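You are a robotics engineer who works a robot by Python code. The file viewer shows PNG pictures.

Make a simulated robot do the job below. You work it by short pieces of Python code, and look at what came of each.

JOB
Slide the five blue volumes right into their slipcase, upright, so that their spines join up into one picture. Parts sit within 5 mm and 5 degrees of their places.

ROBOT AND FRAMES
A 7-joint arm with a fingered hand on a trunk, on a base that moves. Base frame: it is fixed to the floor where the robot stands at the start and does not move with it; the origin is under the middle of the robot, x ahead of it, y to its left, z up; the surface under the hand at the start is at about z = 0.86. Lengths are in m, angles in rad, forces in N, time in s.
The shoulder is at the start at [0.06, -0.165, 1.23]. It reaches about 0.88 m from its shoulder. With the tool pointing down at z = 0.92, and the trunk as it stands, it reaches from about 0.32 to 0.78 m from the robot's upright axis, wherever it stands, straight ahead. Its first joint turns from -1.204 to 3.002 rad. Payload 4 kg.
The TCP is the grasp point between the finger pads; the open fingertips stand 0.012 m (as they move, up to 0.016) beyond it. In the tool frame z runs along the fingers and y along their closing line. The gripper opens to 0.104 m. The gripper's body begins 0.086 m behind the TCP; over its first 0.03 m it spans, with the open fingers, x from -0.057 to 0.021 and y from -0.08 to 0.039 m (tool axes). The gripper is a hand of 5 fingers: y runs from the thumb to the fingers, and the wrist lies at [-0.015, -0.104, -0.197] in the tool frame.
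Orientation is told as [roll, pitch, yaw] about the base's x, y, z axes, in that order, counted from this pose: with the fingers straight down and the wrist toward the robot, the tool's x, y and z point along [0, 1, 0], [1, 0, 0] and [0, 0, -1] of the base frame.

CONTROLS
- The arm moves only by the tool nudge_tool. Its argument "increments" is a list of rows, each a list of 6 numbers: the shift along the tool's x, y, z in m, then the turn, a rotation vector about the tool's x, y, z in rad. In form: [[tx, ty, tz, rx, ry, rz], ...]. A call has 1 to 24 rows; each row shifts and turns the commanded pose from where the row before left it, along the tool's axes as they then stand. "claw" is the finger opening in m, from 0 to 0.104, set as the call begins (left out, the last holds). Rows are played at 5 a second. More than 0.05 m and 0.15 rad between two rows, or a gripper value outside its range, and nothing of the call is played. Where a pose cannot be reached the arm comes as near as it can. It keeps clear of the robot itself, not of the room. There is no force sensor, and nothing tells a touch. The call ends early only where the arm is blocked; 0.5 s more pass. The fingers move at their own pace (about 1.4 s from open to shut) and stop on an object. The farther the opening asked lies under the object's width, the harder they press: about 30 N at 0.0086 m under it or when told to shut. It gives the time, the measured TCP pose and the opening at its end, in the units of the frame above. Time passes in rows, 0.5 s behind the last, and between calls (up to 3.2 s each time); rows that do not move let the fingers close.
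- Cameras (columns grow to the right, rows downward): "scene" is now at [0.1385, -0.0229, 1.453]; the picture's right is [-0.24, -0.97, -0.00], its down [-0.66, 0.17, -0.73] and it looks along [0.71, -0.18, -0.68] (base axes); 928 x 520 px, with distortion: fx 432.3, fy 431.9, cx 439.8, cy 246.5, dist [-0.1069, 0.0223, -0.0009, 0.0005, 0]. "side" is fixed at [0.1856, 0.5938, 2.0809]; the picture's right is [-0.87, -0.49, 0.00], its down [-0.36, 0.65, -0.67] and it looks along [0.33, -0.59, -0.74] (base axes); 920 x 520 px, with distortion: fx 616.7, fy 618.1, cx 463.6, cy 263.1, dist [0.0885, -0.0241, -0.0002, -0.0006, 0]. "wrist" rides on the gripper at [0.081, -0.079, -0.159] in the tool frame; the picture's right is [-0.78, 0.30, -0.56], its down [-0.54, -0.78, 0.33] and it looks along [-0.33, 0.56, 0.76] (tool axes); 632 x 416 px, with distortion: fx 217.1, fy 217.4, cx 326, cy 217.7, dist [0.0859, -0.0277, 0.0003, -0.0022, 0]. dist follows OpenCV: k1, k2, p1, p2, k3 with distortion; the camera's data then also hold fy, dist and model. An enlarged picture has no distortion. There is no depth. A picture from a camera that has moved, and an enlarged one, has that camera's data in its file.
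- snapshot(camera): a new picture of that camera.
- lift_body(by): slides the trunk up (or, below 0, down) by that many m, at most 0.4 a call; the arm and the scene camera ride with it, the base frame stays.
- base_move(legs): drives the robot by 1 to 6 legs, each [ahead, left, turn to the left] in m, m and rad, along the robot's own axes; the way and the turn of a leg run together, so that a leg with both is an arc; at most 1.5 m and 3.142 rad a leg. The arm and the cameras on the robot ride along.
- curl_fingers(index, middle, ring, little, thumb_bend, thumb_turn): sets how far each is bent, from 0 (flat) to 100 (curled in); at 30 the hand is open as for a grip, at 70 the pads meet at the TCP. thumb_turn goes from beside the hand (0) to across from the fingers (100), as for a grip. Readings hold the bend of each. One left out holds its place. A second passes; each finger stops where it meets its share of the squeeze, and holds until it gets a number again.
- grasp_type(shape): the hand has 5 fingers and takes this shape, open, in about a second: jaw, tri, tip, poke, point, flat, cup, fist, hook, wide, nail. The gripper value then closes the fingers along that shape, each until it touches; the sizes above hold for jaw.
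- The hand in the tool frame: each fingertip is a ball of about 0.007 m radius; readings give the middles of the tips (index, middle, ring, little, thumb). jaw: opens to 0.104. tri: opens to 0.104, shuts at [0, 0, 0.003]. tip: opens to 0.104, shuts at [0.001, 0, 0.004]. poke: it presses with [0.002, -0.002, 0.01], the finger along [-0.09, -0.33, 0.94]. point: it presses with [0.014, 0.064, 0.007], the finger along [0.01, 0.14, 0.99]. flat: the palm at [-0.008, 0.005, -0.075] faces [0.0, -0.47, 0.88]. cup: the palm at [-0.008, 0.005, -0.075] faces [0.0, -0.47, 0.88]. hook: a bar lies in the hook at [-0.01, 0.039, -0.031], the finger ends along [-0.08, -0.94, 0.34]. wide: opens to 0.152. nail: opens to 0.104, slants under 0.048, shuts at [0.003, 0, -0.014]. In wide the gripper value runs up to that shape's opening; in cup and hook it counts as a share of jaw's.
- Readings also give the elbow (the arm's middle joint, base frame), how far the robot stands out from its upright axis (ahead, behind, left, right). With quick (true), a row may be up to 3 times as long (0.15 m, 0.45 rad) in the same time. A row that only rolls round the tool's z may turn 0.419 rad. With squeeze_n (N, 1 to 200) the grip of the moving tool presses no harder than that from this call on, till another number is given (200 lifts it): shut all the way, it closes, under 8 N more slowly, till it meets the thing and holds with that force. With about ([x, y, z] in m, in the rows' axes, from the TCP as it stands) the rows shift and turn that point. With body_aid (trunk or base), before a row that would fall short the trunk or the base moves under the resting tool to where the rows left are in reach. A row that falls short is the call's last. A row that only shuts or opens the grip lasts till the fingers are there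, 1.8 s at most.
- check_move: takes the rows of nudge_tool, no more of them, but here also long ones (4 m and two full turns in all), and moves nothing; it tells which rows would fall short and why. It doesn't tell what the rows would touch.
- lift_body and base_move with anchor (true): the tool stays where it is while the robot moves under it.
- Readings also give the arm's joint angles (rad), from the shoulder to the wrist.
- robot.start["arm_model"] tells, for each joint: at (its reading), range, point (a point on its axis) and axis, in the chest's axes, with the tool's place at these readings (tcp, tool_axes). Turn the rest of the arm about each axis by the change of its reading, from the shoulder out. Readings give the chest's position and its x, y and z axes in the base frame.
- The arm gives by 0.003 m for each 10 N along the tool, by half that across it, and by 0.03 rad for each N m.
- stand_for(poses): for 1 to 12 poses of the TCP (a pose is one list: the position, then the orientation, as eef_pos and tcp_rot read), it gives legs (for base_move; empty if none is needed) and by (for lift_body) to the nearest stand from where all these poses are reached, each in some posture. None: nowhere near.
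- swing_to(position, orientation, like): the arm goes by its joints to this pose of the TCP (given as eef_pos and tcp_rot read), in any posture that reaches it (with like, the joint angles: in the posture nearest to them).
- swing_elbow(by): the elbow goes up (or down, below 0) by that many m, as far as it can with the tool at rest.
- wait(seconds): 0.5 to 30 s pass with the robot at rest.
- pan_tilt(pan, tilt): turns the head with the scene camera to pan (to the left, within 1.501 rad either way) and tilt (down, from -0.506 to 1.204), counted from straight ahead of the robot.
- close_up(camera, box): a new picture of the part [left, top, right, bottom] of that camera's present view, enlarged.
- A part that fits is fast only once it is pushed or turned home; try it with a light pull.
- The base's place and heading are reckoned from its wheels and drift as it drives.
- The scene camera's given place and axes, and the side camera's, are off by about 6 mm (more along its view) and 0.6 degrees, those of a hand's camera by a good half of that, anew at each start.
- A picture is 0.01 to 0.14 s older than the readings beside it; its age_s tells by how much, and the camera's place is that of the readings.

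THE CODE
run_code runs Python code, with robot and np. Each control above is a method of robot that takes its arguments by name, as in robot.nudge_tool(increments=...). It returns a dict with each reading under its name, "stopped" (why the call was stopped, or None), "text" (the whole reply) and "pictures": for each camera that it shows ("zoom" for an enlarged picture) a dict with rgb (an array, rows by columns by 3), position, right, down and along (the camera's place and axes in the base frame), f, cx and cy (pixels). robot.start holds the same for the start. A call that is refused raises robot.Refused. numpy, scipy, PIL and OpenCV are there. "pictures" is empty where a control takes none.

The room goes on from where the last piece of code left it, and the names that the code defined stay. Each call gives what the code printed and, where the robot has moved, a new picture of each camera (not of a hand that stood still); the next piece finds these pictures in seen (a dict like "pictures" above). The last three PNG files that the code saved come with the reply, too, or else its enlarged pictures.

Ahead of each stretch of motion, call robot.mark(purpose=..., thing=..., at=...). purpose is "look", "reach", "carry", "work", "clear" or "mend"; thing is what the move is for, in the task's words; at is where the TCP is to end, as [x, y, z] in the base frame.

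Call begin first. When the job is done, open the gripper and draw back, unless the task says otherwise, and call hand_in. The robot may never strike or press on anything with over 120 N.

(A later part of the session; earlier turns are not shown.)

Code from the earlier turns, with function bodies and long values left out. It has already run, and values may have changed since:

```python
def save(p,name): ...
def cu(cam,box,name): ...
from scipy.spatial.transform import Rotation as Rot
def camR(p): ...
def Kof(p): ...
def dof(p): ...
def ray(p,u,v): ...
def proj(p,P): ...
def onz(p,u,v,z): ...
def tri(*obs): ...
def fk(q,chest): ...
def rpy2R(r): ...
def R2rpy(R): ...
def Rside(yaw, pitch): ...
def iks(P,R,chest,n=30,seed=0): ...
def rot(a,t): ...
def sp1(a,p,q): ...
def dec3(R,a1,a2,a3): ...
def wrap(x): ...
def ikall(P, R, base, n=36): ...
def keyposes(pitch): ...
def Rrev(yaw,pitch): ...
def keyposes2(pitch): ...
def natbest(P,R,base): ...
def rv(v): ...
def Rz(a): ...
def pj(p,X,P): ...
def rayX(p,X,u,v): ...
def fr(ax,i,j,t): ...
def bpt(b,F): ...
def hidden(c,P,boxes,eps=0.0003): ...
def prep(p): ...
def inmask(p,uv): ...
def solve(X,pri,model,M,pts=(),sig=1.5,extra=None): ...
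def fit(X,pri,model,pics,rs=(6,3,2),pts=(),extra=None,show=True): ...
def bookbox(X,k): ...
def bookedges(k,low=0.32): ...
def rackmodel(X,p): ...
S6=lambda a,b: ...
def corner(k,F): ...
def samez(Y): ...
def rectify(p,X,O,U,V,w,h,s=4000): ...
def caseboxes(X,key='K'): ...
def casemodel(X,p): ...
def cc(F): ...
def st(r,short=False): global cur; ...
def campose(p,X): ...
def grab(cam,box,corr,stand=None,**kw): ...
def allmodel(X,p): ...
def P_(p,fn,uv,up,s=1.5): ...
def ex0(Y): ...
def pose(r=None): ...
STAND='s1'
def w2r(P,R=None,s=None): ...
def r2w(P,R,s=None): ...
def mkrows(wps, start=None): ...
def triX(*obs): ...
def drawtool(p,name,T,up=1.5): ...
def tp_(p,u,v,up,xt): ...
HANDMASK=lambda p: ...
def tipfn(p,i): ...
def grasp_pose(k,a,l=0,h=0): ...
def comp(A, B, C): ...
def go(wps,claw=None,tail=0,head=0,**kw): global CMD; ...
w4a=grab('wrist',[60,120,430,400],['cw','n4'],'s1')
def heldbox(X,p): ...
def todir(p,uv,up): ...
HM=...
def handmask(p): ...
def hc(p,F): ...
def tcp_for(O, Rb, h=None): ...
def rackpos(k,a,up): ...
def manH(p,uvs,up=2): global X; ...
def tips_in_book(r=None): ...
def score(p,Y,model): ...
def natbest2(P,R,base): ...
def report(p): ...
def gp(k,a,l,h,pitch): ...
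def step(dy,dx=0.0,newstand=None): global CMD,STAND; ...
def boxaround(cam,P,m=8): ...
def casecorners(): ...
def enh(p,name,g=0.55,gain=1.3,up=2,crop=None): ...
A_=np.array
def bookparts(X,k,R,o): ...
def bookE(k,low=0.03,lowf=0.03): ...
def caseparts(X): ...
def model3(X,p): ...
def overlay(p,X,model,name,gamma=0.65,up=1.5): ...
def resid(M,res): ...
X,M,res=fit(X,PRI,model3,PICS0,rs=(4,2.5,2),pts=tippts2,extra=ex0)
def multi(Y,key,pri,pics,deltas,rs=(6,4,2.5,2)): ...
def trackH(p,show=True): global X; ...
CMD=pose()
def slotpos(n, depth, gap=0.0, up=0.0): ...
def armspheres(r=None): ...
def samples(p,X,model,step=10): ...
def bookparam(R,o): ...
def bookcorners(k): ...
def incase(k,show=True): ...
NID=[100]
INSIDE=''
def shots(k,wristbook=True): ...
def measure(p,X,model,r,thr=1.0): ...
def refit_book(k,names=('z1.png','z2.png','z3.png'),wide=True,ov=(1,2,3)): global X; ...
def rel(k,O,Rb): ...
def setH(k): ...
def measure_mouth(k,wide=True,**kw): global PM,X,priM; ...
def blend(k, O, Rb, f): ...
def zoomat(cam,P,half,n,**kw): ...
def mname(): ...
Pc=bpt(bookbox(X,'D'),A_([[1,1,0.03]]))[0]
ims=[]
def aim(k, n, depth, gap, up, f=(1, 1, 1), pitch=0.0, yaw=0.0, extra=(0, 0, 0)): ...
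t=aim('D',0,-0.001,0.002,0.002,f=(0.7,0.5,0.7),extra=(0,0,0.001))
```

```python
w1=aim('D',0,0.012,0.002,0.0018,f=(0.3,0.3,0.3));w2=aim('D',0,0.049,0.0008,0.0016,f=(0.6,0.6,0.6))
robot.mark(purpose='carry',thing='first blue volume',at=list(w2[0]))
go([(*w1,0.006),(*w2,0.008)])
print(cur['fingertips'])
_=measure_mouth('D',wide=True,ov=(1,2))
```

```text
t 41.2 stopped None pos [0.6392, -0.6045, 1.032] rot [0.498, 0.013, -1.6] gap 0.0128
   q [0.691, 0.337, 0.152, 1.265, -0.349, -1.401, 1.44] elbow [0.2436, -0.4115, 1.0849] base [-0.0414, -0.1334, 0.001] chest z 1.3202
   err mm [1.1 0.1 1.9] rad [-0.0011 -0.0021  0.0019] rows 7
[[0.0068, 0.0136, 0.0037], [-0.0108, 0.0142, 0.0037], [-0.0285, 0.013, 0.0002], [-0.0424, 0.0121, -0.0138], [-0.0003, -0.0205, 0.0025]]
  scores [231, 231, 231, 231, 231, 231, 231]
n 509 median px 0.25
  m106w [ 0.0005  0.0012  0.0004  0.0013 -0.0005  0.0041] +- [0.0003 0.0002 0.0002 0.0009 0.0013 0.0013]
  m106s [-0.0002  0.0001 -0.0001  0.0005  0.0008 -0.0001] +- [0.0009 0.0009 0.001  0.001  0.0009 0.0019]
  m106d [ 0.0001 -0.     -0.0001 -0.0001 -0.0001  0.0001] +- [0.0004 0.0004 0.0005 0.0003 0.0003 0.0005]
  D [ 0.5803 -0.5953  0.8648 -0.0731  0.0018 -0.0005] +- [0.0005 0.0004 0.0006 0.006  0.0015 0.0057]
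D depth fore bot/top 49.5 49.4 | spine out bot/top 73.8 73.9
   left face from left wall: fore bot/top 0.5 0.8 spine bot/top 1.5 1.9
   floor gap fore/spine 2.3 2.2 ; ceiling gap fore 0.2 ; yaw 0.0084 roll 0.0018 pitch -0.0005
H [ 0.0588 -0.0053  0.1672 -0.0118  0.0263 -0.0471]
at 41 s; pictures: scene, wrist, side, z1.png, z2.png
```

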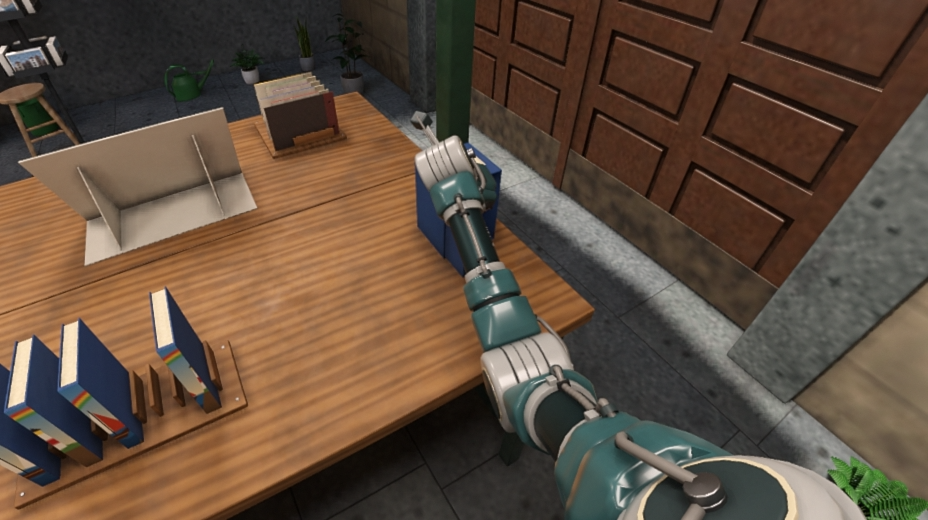

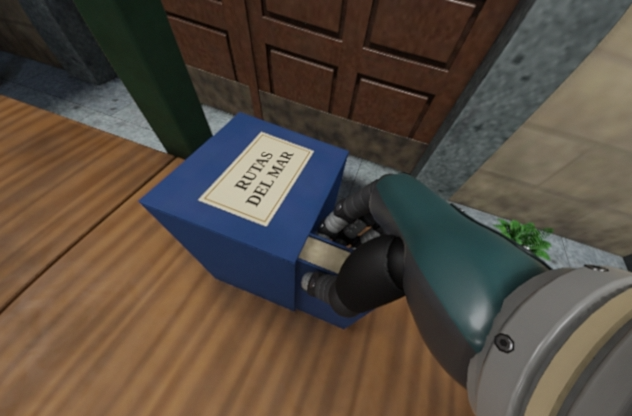

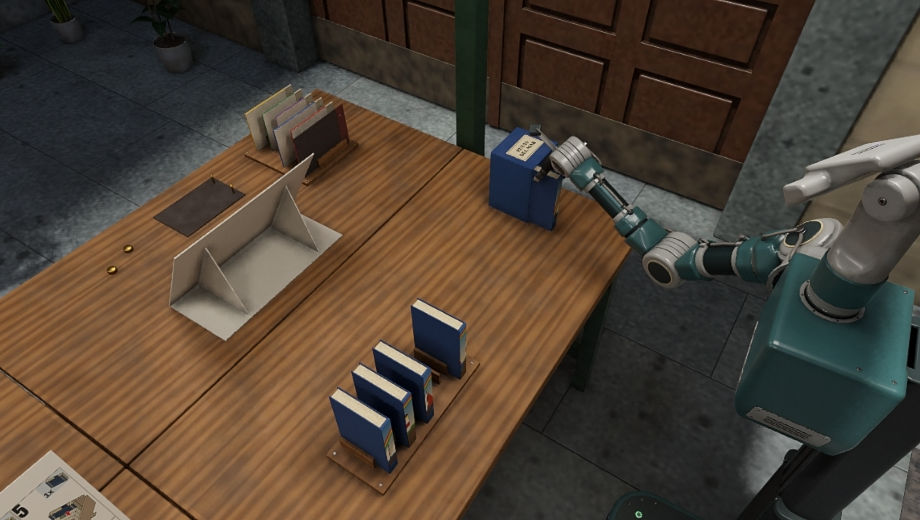

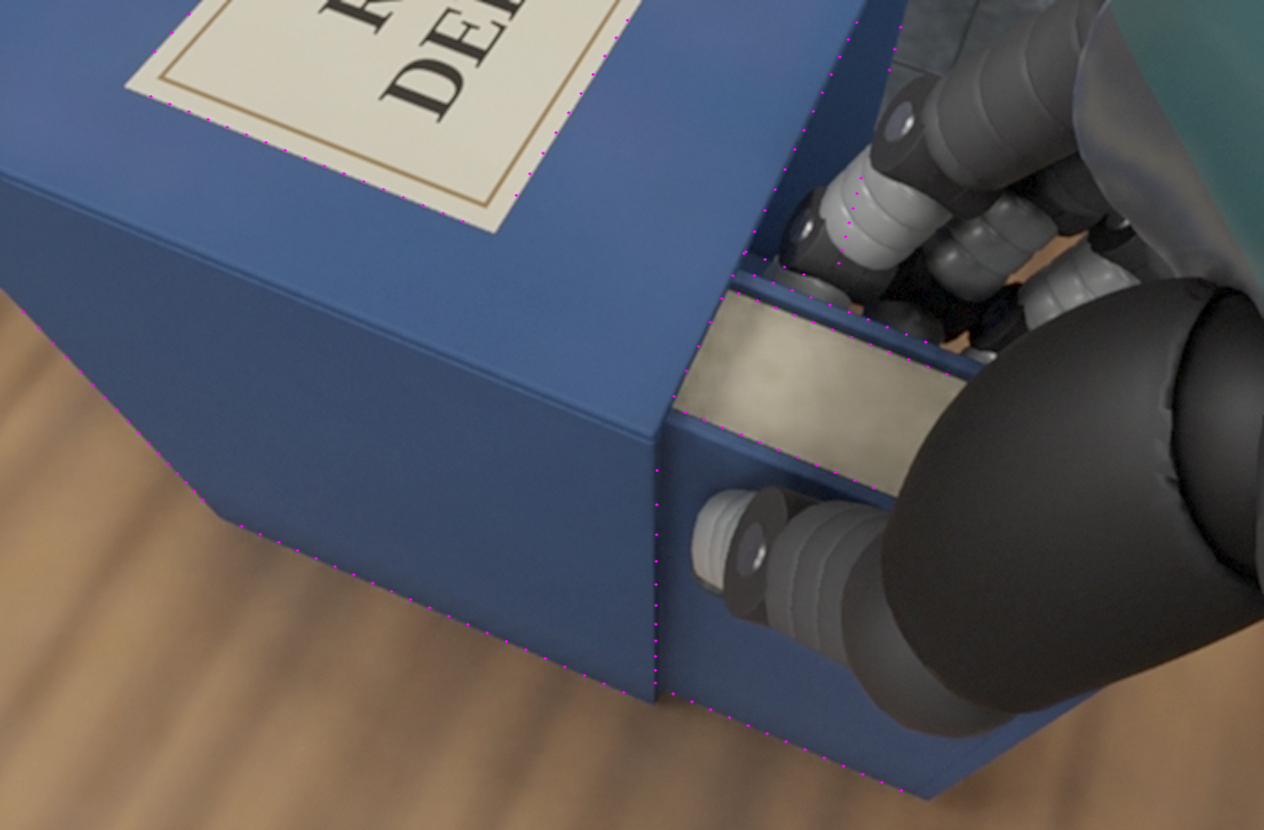

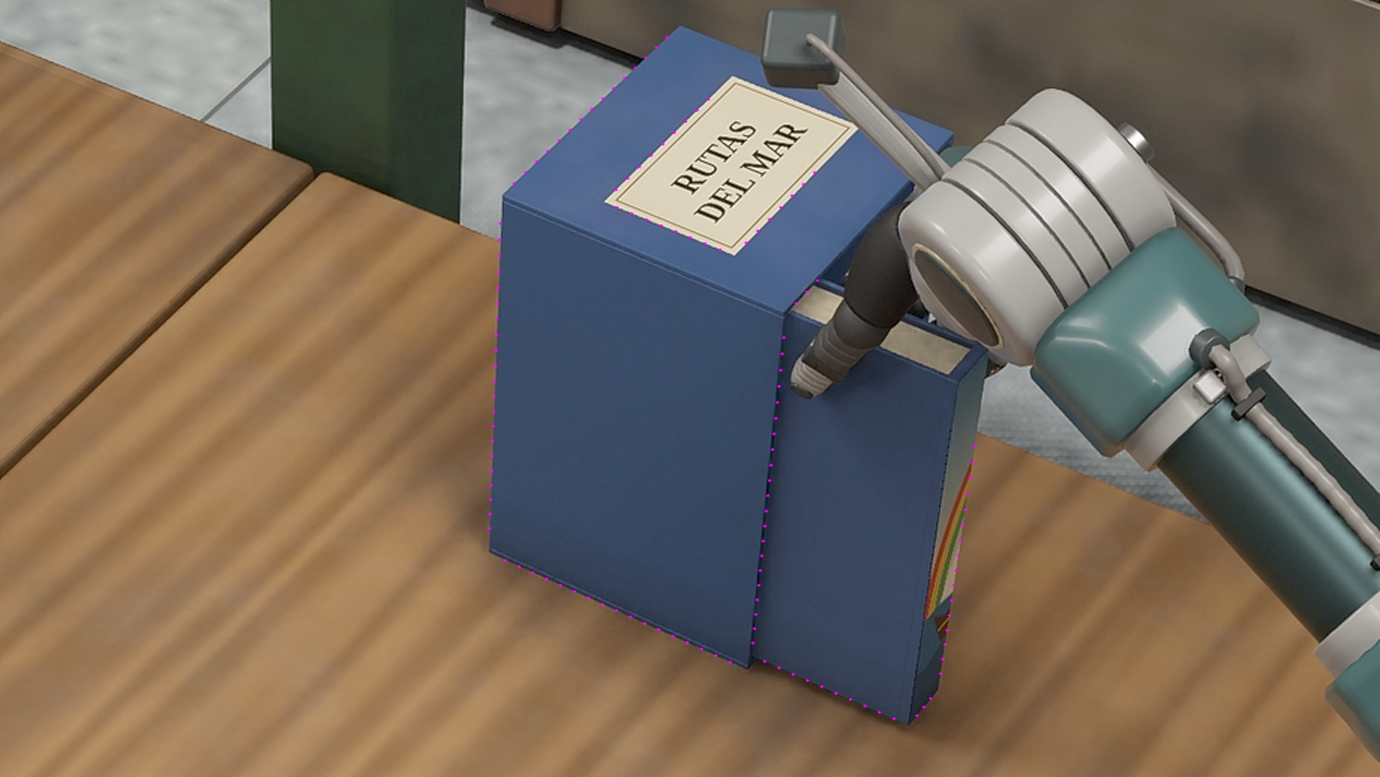

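```python
def cpose(a,l,h,pitch):
    # TCP in the case's frame: a along the depth from the mouth, l from the left inner wall to the right, h over the floor board
    K=X['K'];D,W,H,t=X['cdim'];return w2r(K[:3]+Rz(K[3])@[a,W/2-t-l,t+h],Rside(K[3],pitch))
def tcase():
    K=X['K'];D,W,H,t=X['cdim'];Q=Rz(K[3]).T@(r2w(*pose())[0]-K[:3]);return A_([Q[0],W/2-t-Q[1],Q[2]-t])
PP=0.8;PH=0.068
def release(n,k,down,left=0.0):
    Rk=Rz(X['K'][3]);T=X['dim'][1]
    go([(CMD[0]+Rk@[0,left,-down],CMD[1],0.003)])
    sp=incase(k,False)[0,:,0,0].mean()/1e3
    robot.mark(purpose='clear',thing='blue volume',at=list(cpose(sp-0.03,(n+.5)*T,0.16,1.05)[0]))
    go([(CMD[0]+Rk@[-0.012,0,0.001],CMD[1],0.012),(*cpose(sp-0.03,(n+.5)*T+0.002,0.16,1.05),0.022)],claw=0.048,head=2)
    robot.mark(purpose='reach',thing='spine of the blue volume',at=list(cpose(sp-0.026,(n+.5)*T-0.003,PH,PP)[0]))
    go([(*cpose(sp-0.032,(n+.5)*T-0.002,0.10,0.9),0.03),(*cpose(sp-0.026,(n+.5)*T-0.003,PH,PP),0.018)],claw=0.0)
    print(cur['fingertips'])
release(0,'D',0.0023,0.0008)
def measure_standing(k,wide=False,ov=(1,2),init=None):
    global X,PM,priM
    PM,priM,n=shots(k,wristbook=False)
    both=np.vstack([casecorners(),bookcorners(k)])
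    PM.insert(1,handmask(grab('wrist',boxaround('wrist',bookcorners(k)[:4],25),['cw',n+'w'],STAND,case=1,books=k,occ=INSIDE.replace(k,''),lowf=0.03)))
    for p in PM[:2]: p['masks']=[(HM0*p['f']+[p['cx'],p['cy']]).tolist()]
    only=[dict(p,books='',occ=p['occ']+k) for p in PM]
    X,_,_=fit(X,priM,model3,only,rs=(6,4,2.5),show=False)
    return refit_book(k,wide=wide,ov=ov)
HM0=np.vstack([HM[:1],todir(w4a,[(770,400),(790,300),(860,235)],2),HM[7:]])
b=bookbox(X,'D');piv=b[1]+b[0]@[0.074,0,0];piv[2]=X['K'][2]+X['cdim'][3];Rn=Rz(X['D'][3])@rv([0,-0.036,0]);X['D']=bookparam(Rn,piv-Rn@[0.074,0,0])
_=measure_standing('D',wide=True)
```

```text
t 41.9 stopped None pos [0.6388, -0.6023, 1.0296] rot [0.495, 0.013, -1.6] gap 0.0128
   q [0.689, 0.335, 0.152, 1.264, -0.351, -1.4, 1.442] elbow [0.2436, -0.4115, 1.0849] base [-0.0414, -0.1334, 0.001] chest z 1.3202
   err mm [0.6 1.5 1.8] rad [-0.001   0.0009  0.0019] rows 1
t 45.1 stopped None pos [0.5502, -0.5926, 1.024] rot [0.518, 0.004, -1.653] gap 0.0467
   q [0.424, 0.323, 0.223, 1.653, -0.344, -1.539, 1.452] elbow [0.1744, -0.4085, 1.0345] base [-0.0414, -0.1334, 0.001] chest z 1.3199
   err mm [-0.9 -0.3  1.4] rad [0.0042 0.0025 0.0026] rows 8
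t 46.6 stopped None pos [0.5533, -0.5861, 0.9307] rot [0.766, -0.001, -1.65] gap 0.001
   q [0.211, 0.236, 0.258, 1.562, -0.428, -1.061, 1.74] elbow [0.1132, -0.3801, 1.0026] base [-0.0414, -0.1334, 0.001] chest z 1.3209
   err mm [-2.2  1.6  0.1] rad [-0.0006  0.0049  0.0056] rows 5
[[0.0056, 0.0052, 0.0047], [-0.0113, 0.0098, 0.0044], [-0.0274, 0.0129, 0.0006], [-0.0424, 0.0119, -0.0117], [-0.0002, -0.0112, 0.003]]
  scores [277, 277, 259, 256, 277, 258, 277]
n 825 median px 0.29
  m107w [ 0.0032 -0.001   0.0004  0.0034  0.0085  0.0113] +- [0.0002 0.0002 0.0002 0.0008 0.0009 0.0009]
  m107s [-0.0001 -0.0001 -0.0003  0.0007  0.0008 -0.0004] +- [0.0008 0.0008 0.0007 0.0009 0.0008 0.0013]
  m107d [ 0.0001 -0.     -0.0001 -0.     -0.0001  0.0001] +- [0.0004 0.0004 0.0005 0.0003 0.0003 0.0005]
  D [ 0.5808 -0.597   0.8603 -0.0585 -0.0024 -0.0417] +- [0.0004 0.0004 0.0003 0.0058 0.0021 0.0034]
D depth fore bot/top 50.0 42.3 | spine out bot/top 73.2 80.9
   left face from left wall: fore bot/top 0.3 -0.0 spine bot/top 3.1 2.8
   floor gap fore/spine 2.9 -2.3 ; ceiling gap fore -0.2 ; yaw 0.0230 roll -0.0024 pitch -0.0417
at 47 s; pictures: scene, wrist, side, z1.png, z2.png
```

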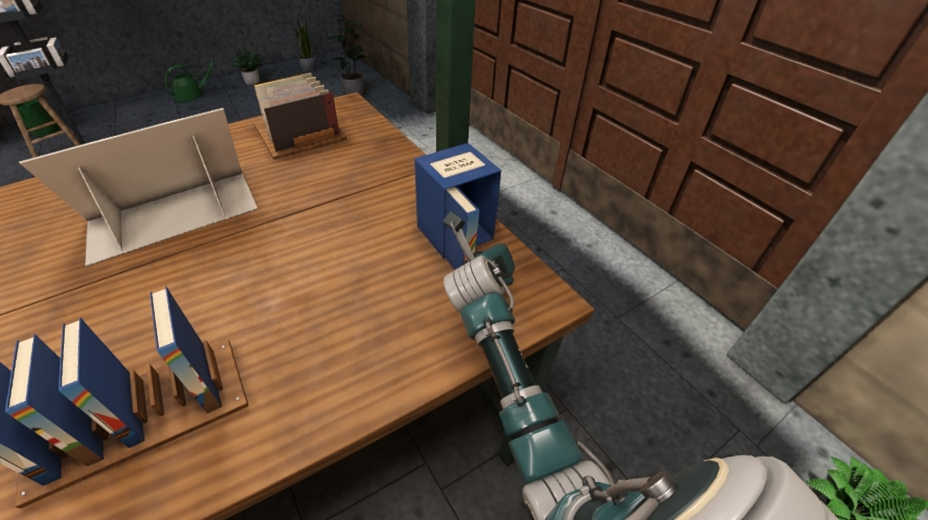

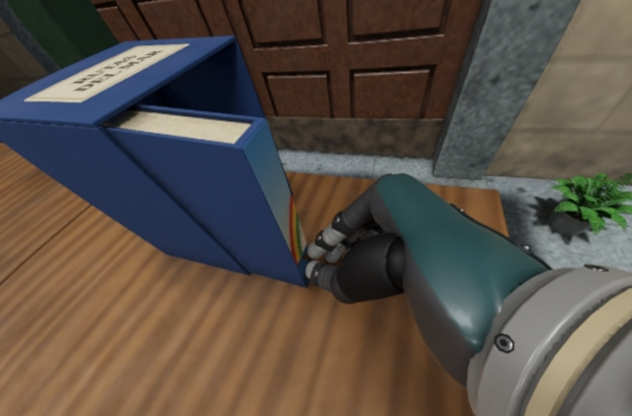

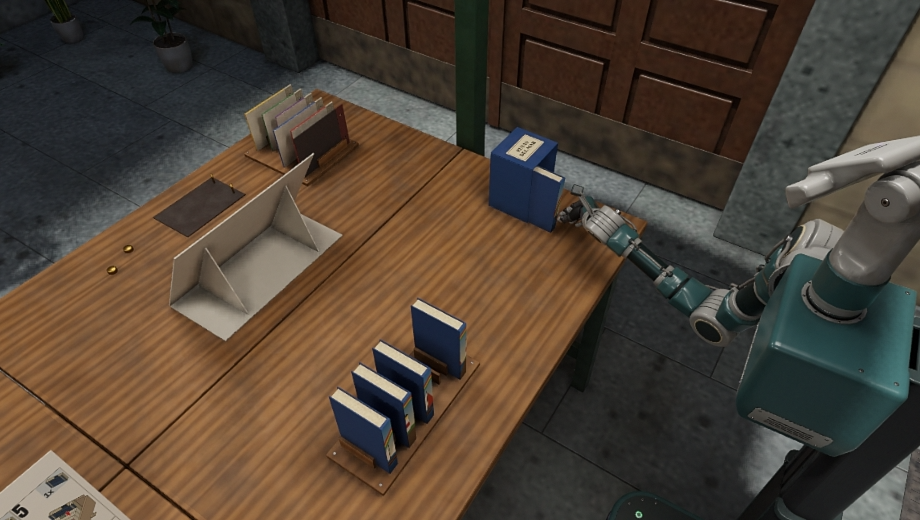

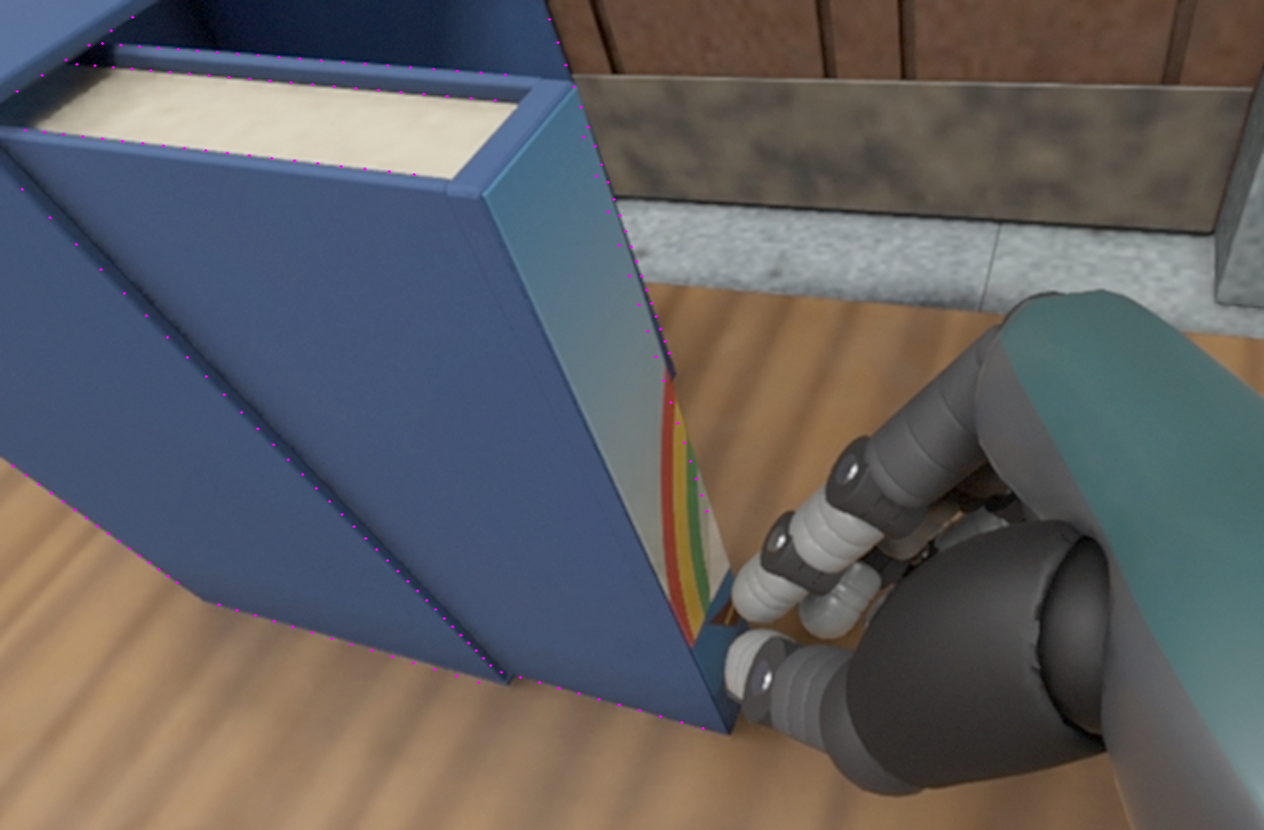

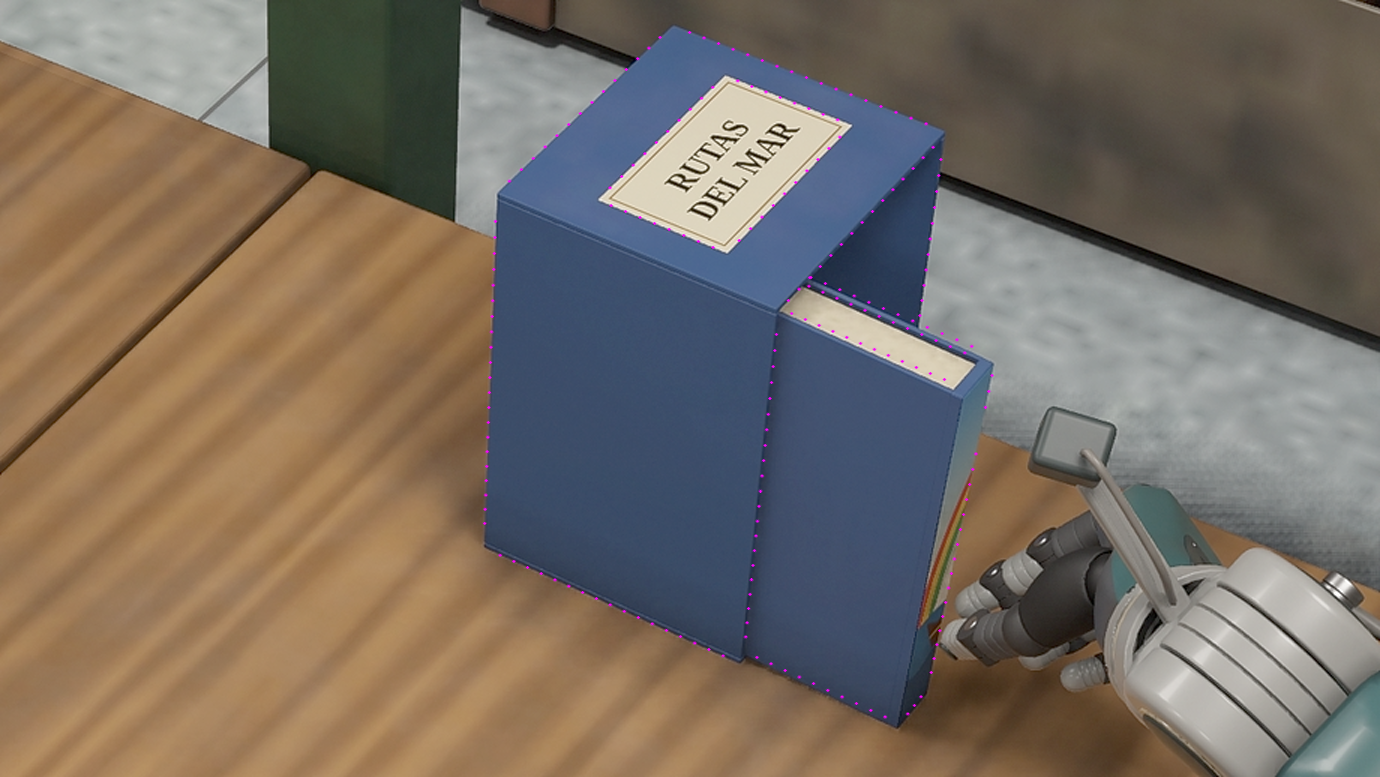

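```python
print('tcp in case',tcase())
T=X['dim'][1];FRONT=0.0143
wps=[(*cpose(-0.076-FRONT,0.0115,PH,PP),0.006),(*cpose(-0.018-FRONT,0.0095,PH+0.001,PP),0.01),(*cpose(-0.006-FRONT,0.009,PH+0.001,PP),0.006)]
robot.mark(purpose='work',thing='first blue volume',at=list(cpose(0.003-FRONT,0.009,PH,PP)[0]))
go(wps,tail=1);print('tcp in case',tcase(),cur['fingertips'])
X['D']=bookparam(*slotpos(0,X['dim'][0]-0.007,0.0005,0)[::-1])
def measure_in(k):
    global X,PM,priM
    NID[0]+=1;n=mname();X[n+'w']=np.zeros(6);X[n+'s']=np.zeros(6);X[n+'d']=np.zeros(6)
    sph=armspheres();kw=dict(case=1,books='',occ=INSIDE.replace(k,'')+k,lowf=0.03);cs_=casecorners()
    PM=[grab('wrist',boxaround('wrist',cs_,4),['cw',n+'w'],STAND,**kw),grab('side',boxaround('side',cs_,10),['cd',n+'d'],spheres=sph,**kw),grab('scene',boxaround('scene',cs_,6),['cs',n+'s'],STAND,spheres=sph,**kw)]
    PM[0]['masks']=[(HM0*PM[0]['f']+[PM[0]['cx'],PM[0]['cy']]).tolist()]
    priM={n+'w':(np.zeros(6),S6(.0015,.004)),n+'s':(np.zeros(6),S6(.001,.002)),n+'d':(np.zeros(6),S6(.0005,.0005))}
    X,_,_=fit(X,priM,model3,PM,rs=(9,6,4,2.5),show=True)
    for p in PM: p['books']=k;p['occ']=INSIDE.replace(k,'')
    overlay(PM[0],X,model3,'z1.png',up=2);overlay(PM[1],X,model3,'z2.png');overlay(PM[2],X,model3,'z3.png')
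measure_in('D')
```

```text
tcp in case [-0.1022  0.0086  0.0681]
t 49.5 stopped None pos [0.6359, -0.5931, 0.9343] rot [0.764, -0.003, -1.65] gap 0.0
   q [0.463, 0.248, 0.202, 1.229, -0.501, -0.977, 1.794] elbow [0.1894, -0.386, 1.036] base [-0.0413, -0.1334, 0.001] chest z 1.3211
   err mm [1.  0.4 2.7] rad [-0.0024  0.007   0.0056] rows 12
tcp in case [-0.0193  0.0086  0.0717] [[0.0058, 0.0005, 0.003], [-0.0111, 0.0036, 0.0033], [-0.0262, 0.0026, 0.0004], [-0.0426, 0.0059, -0.0122], [-0.0021, 0.0038, -0.0013]]
n 487 median px 0.2
  m108w [ 0.0023  0.0004 -0.0007  0.0028  0.0034  0.007 ] +- [0.0003 0.0003 0.0002 0.0011 0.0013 0.0015]
  m108s [-0.0001  0.0002 -0.0002  0.0006  0.0006  0.0003] +- [0.0009 0.0008 0.0008 0.0009 0.0009 0.0014]
  m108d [ 0.0001  0.     -0.0001  0.     -0.0001  0.0001] +- [0.0004 0.0004 0.0005 0.0003 0.0003 0.0005]
at 50 s; pictures: scene, wrist, side, z1.png, z2.png, z3.png
```

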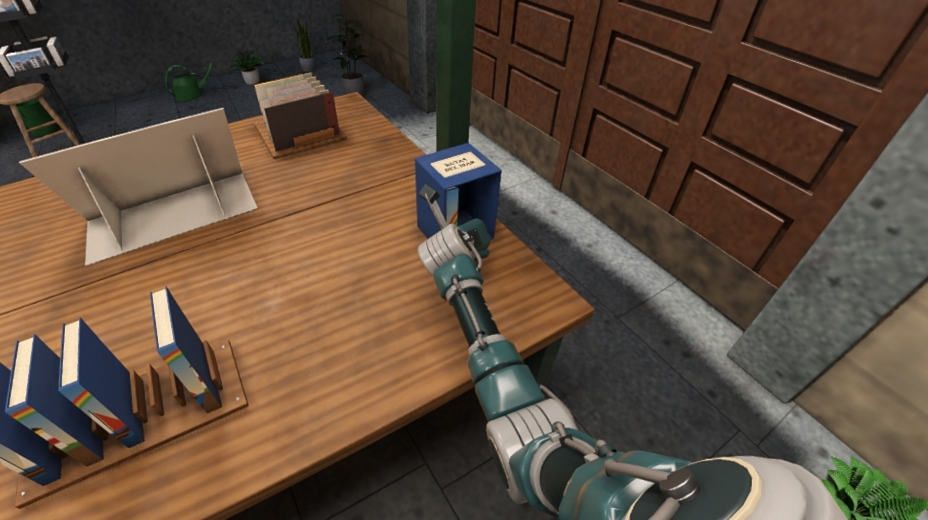

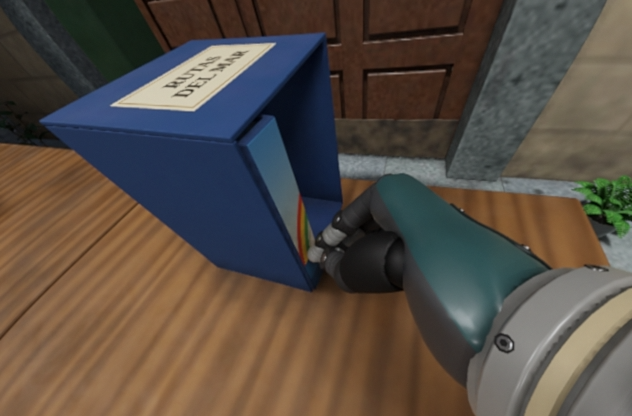

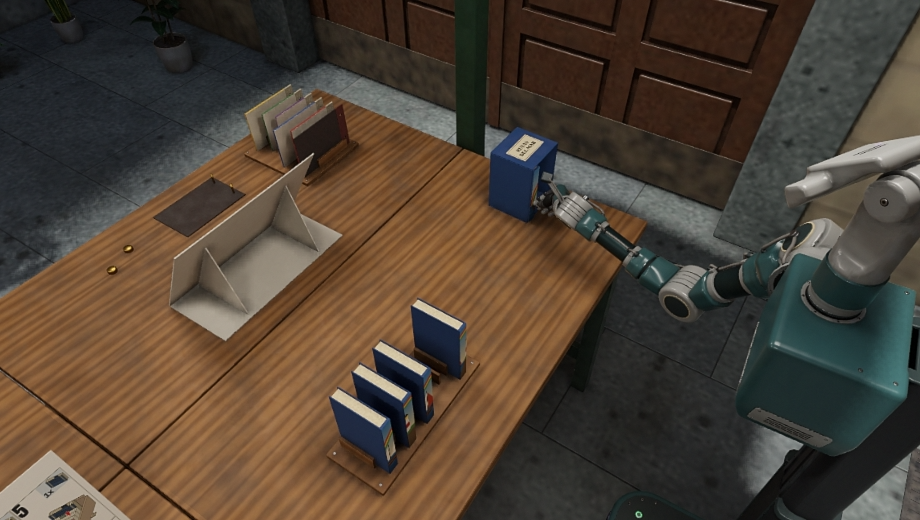

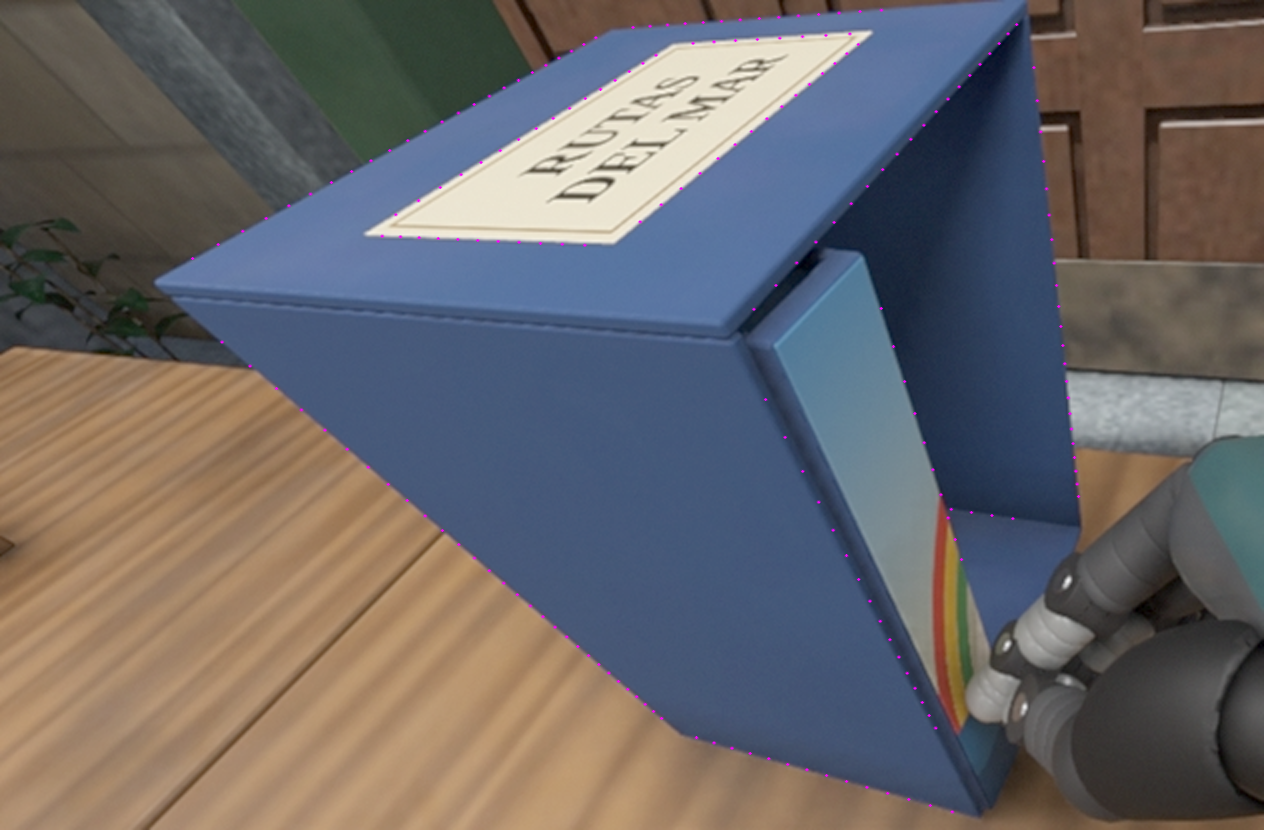

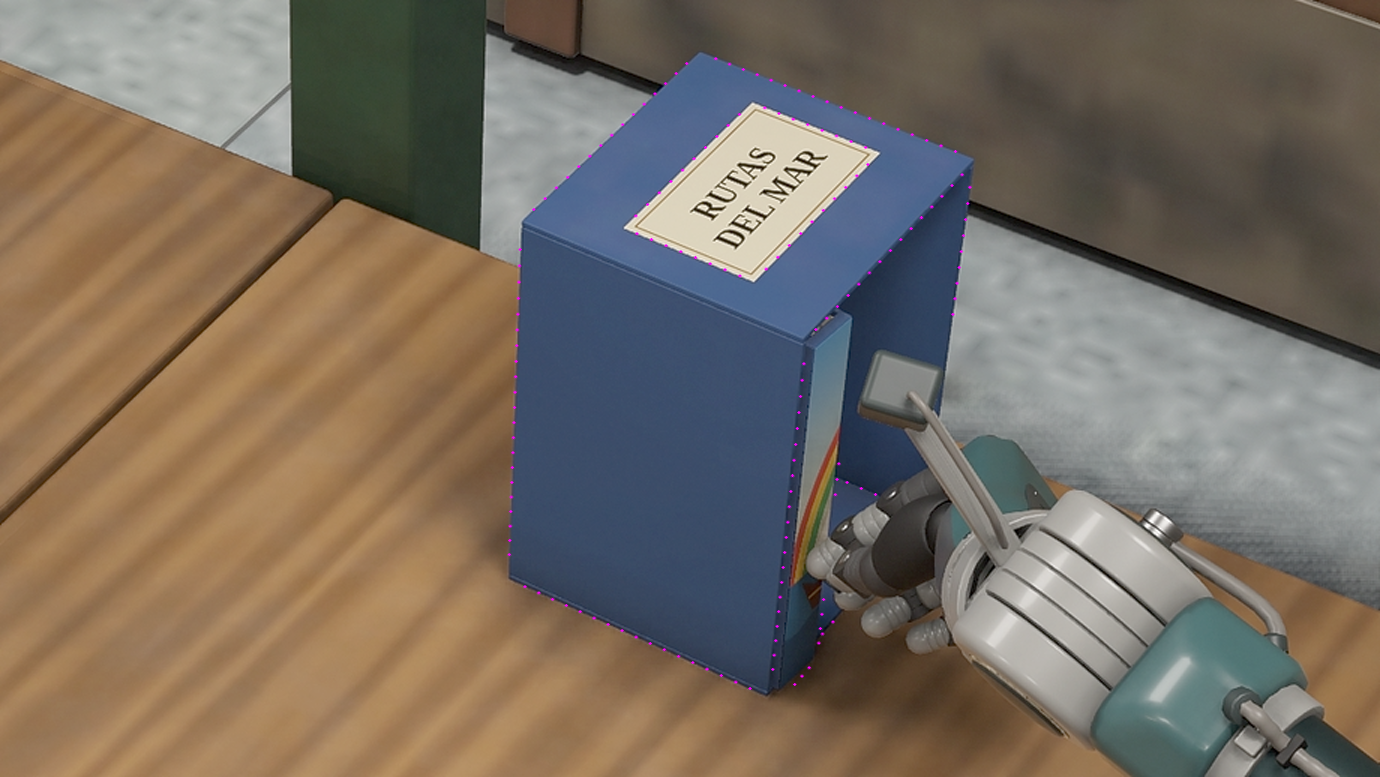

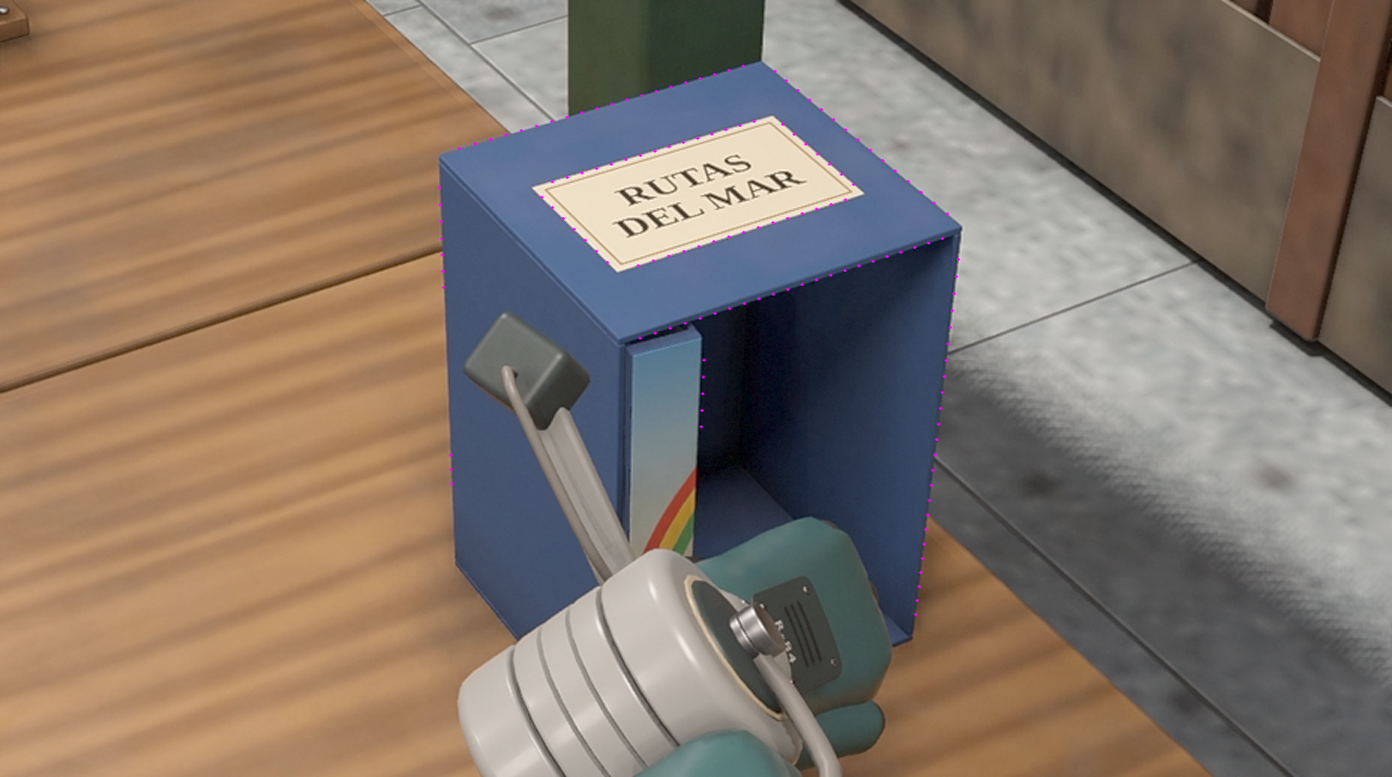

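```python
def tocase(P):
    K=X['K'];D,W,H,t=X['cdim'];Q=Rz(K[3]).T@(P-K[:3]);return (A_([Q[0],W/2-t-Q[1],Q[2]-t])*1e3).round(1)
for nm,a,b,c in [('TL',(777,345),(815,349),(632,353)),('TR',(862,256),(851,318),(700,337))]:
    P,e=triX((PM[0],a[0]/2-.25,a[1]/2-.25),(PM[1],b[0]/1.5-.17,b[1]/1.5-.17),(PM[2],c[0]/1.5-.17,c[1]/1.5-.17));print(nm,tocase(P),e)
```

```text
TL [ -4.3   0.6 184.7] [0.0012, 0.0009, 0.0009]
TR [ -6.7  24.5 184.8] [0.0007, 0.0008, 0.0003]
at 50 s; pictures: none, as the robot has not moved
```

```python
Rk=Rz(X['K'][3])
go([(CMD[0]+Rk@[0.0085,0,0],CMD[1],0.003)]);print('tcp in case',tcase())
PITCH=1.2;GH=0.168
b=cur['robot x, y, heading']
Pt=A_([0.57,b[1]-0.33,1.098]);Rt_=Rside(-0.06,PITCH)
robot.mark(purpose='clear',thing='first blue volume',at=list(Pt))
go([(CMD[0]+Rk@[-0.02,0,0.002],CMD[1],0.02),(CMD[0]+Rk@[-0.06,0.02,0.04],Rside(-0.07,0.9),0.035),(Pt,Rt_,0.04)],claw=0.04)
X['D']=bookparam(*slotpos(0,X['dim'][0]+0.003,0.0002,0)[::-1]);INSIDE='D'
def spineE(k): return [(k+'s',(2,0,0),(.03,.97),'s'),(k+'s',(1,0,0),(.15,.85),'c')]
measure_in('D')
def mouthzoom(name='z3.png',cam='scene',pad=6):
    K=X['K'];D,W,H,t=X['cdim'];c4=casecorners()[:4];c={'wrist':'w','scene':'s','side':'d'}[cam]
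    z=grab(cam,boxaround(cam,c4,pad),['c'+c,mname()+c],None if cam=='side' else STAND);return z
```

```text
t 50.5 stopped None pos [0.6428, -0.5928, 0.9335] rot [0.764, -0.003, -1.651] gap 0.0
   q [0.489, 0.246, 0.197, 1.189, -0.511, -0.967, 1.803] elbow [0.1977, -0.3817, 1.0398] base [-0.0414, -0.1334, 0.001] chest z 1.3211
   err mm [-0.5  1.4  1.9] rad [-0.0024  0.007   0.0046] rows 3
tcp in case [-0.0124  0.0077  0.0709]
t 53.3 stopped None pos [0.5703, -0.4623, 1.0997] rot [0.371, 0.0, -1.629] gap 0.0388
   q [0.668, 0.202, -0.038, 1.682, -0.503, -1.951, 1.407] elbow [0.2458, -0.367, 1.072] base [-0.0414, -0.1334, 0.001] chest z 1.3202
   err mm [0.3 1.1 1.7] rad [-0.     -0.0002  0.0018] rows 9
n 404 median px 0.17
  m109w [0.0015 0.0009 0.     0.0011 0.0024 0.0013] +- [0.0006 0.0007 0.0004 0.0016 0.0015 0.0017]
  m109s [-0.      0.     -0.0004  0.0008  0.0006  0.0002] +- [0.0009 0.0008 0.0007 0.0008 0.0009 0.0014]
  m109d [ 0.0001  0.     -0.      0.     -0.0002  0.0001] +- [0.0004 0.0004 0.0005 0.0003 0.0003 0.0005]
at 53 s; pictures: scene, wrist, side, z1.png, z2.png, z3.png
```

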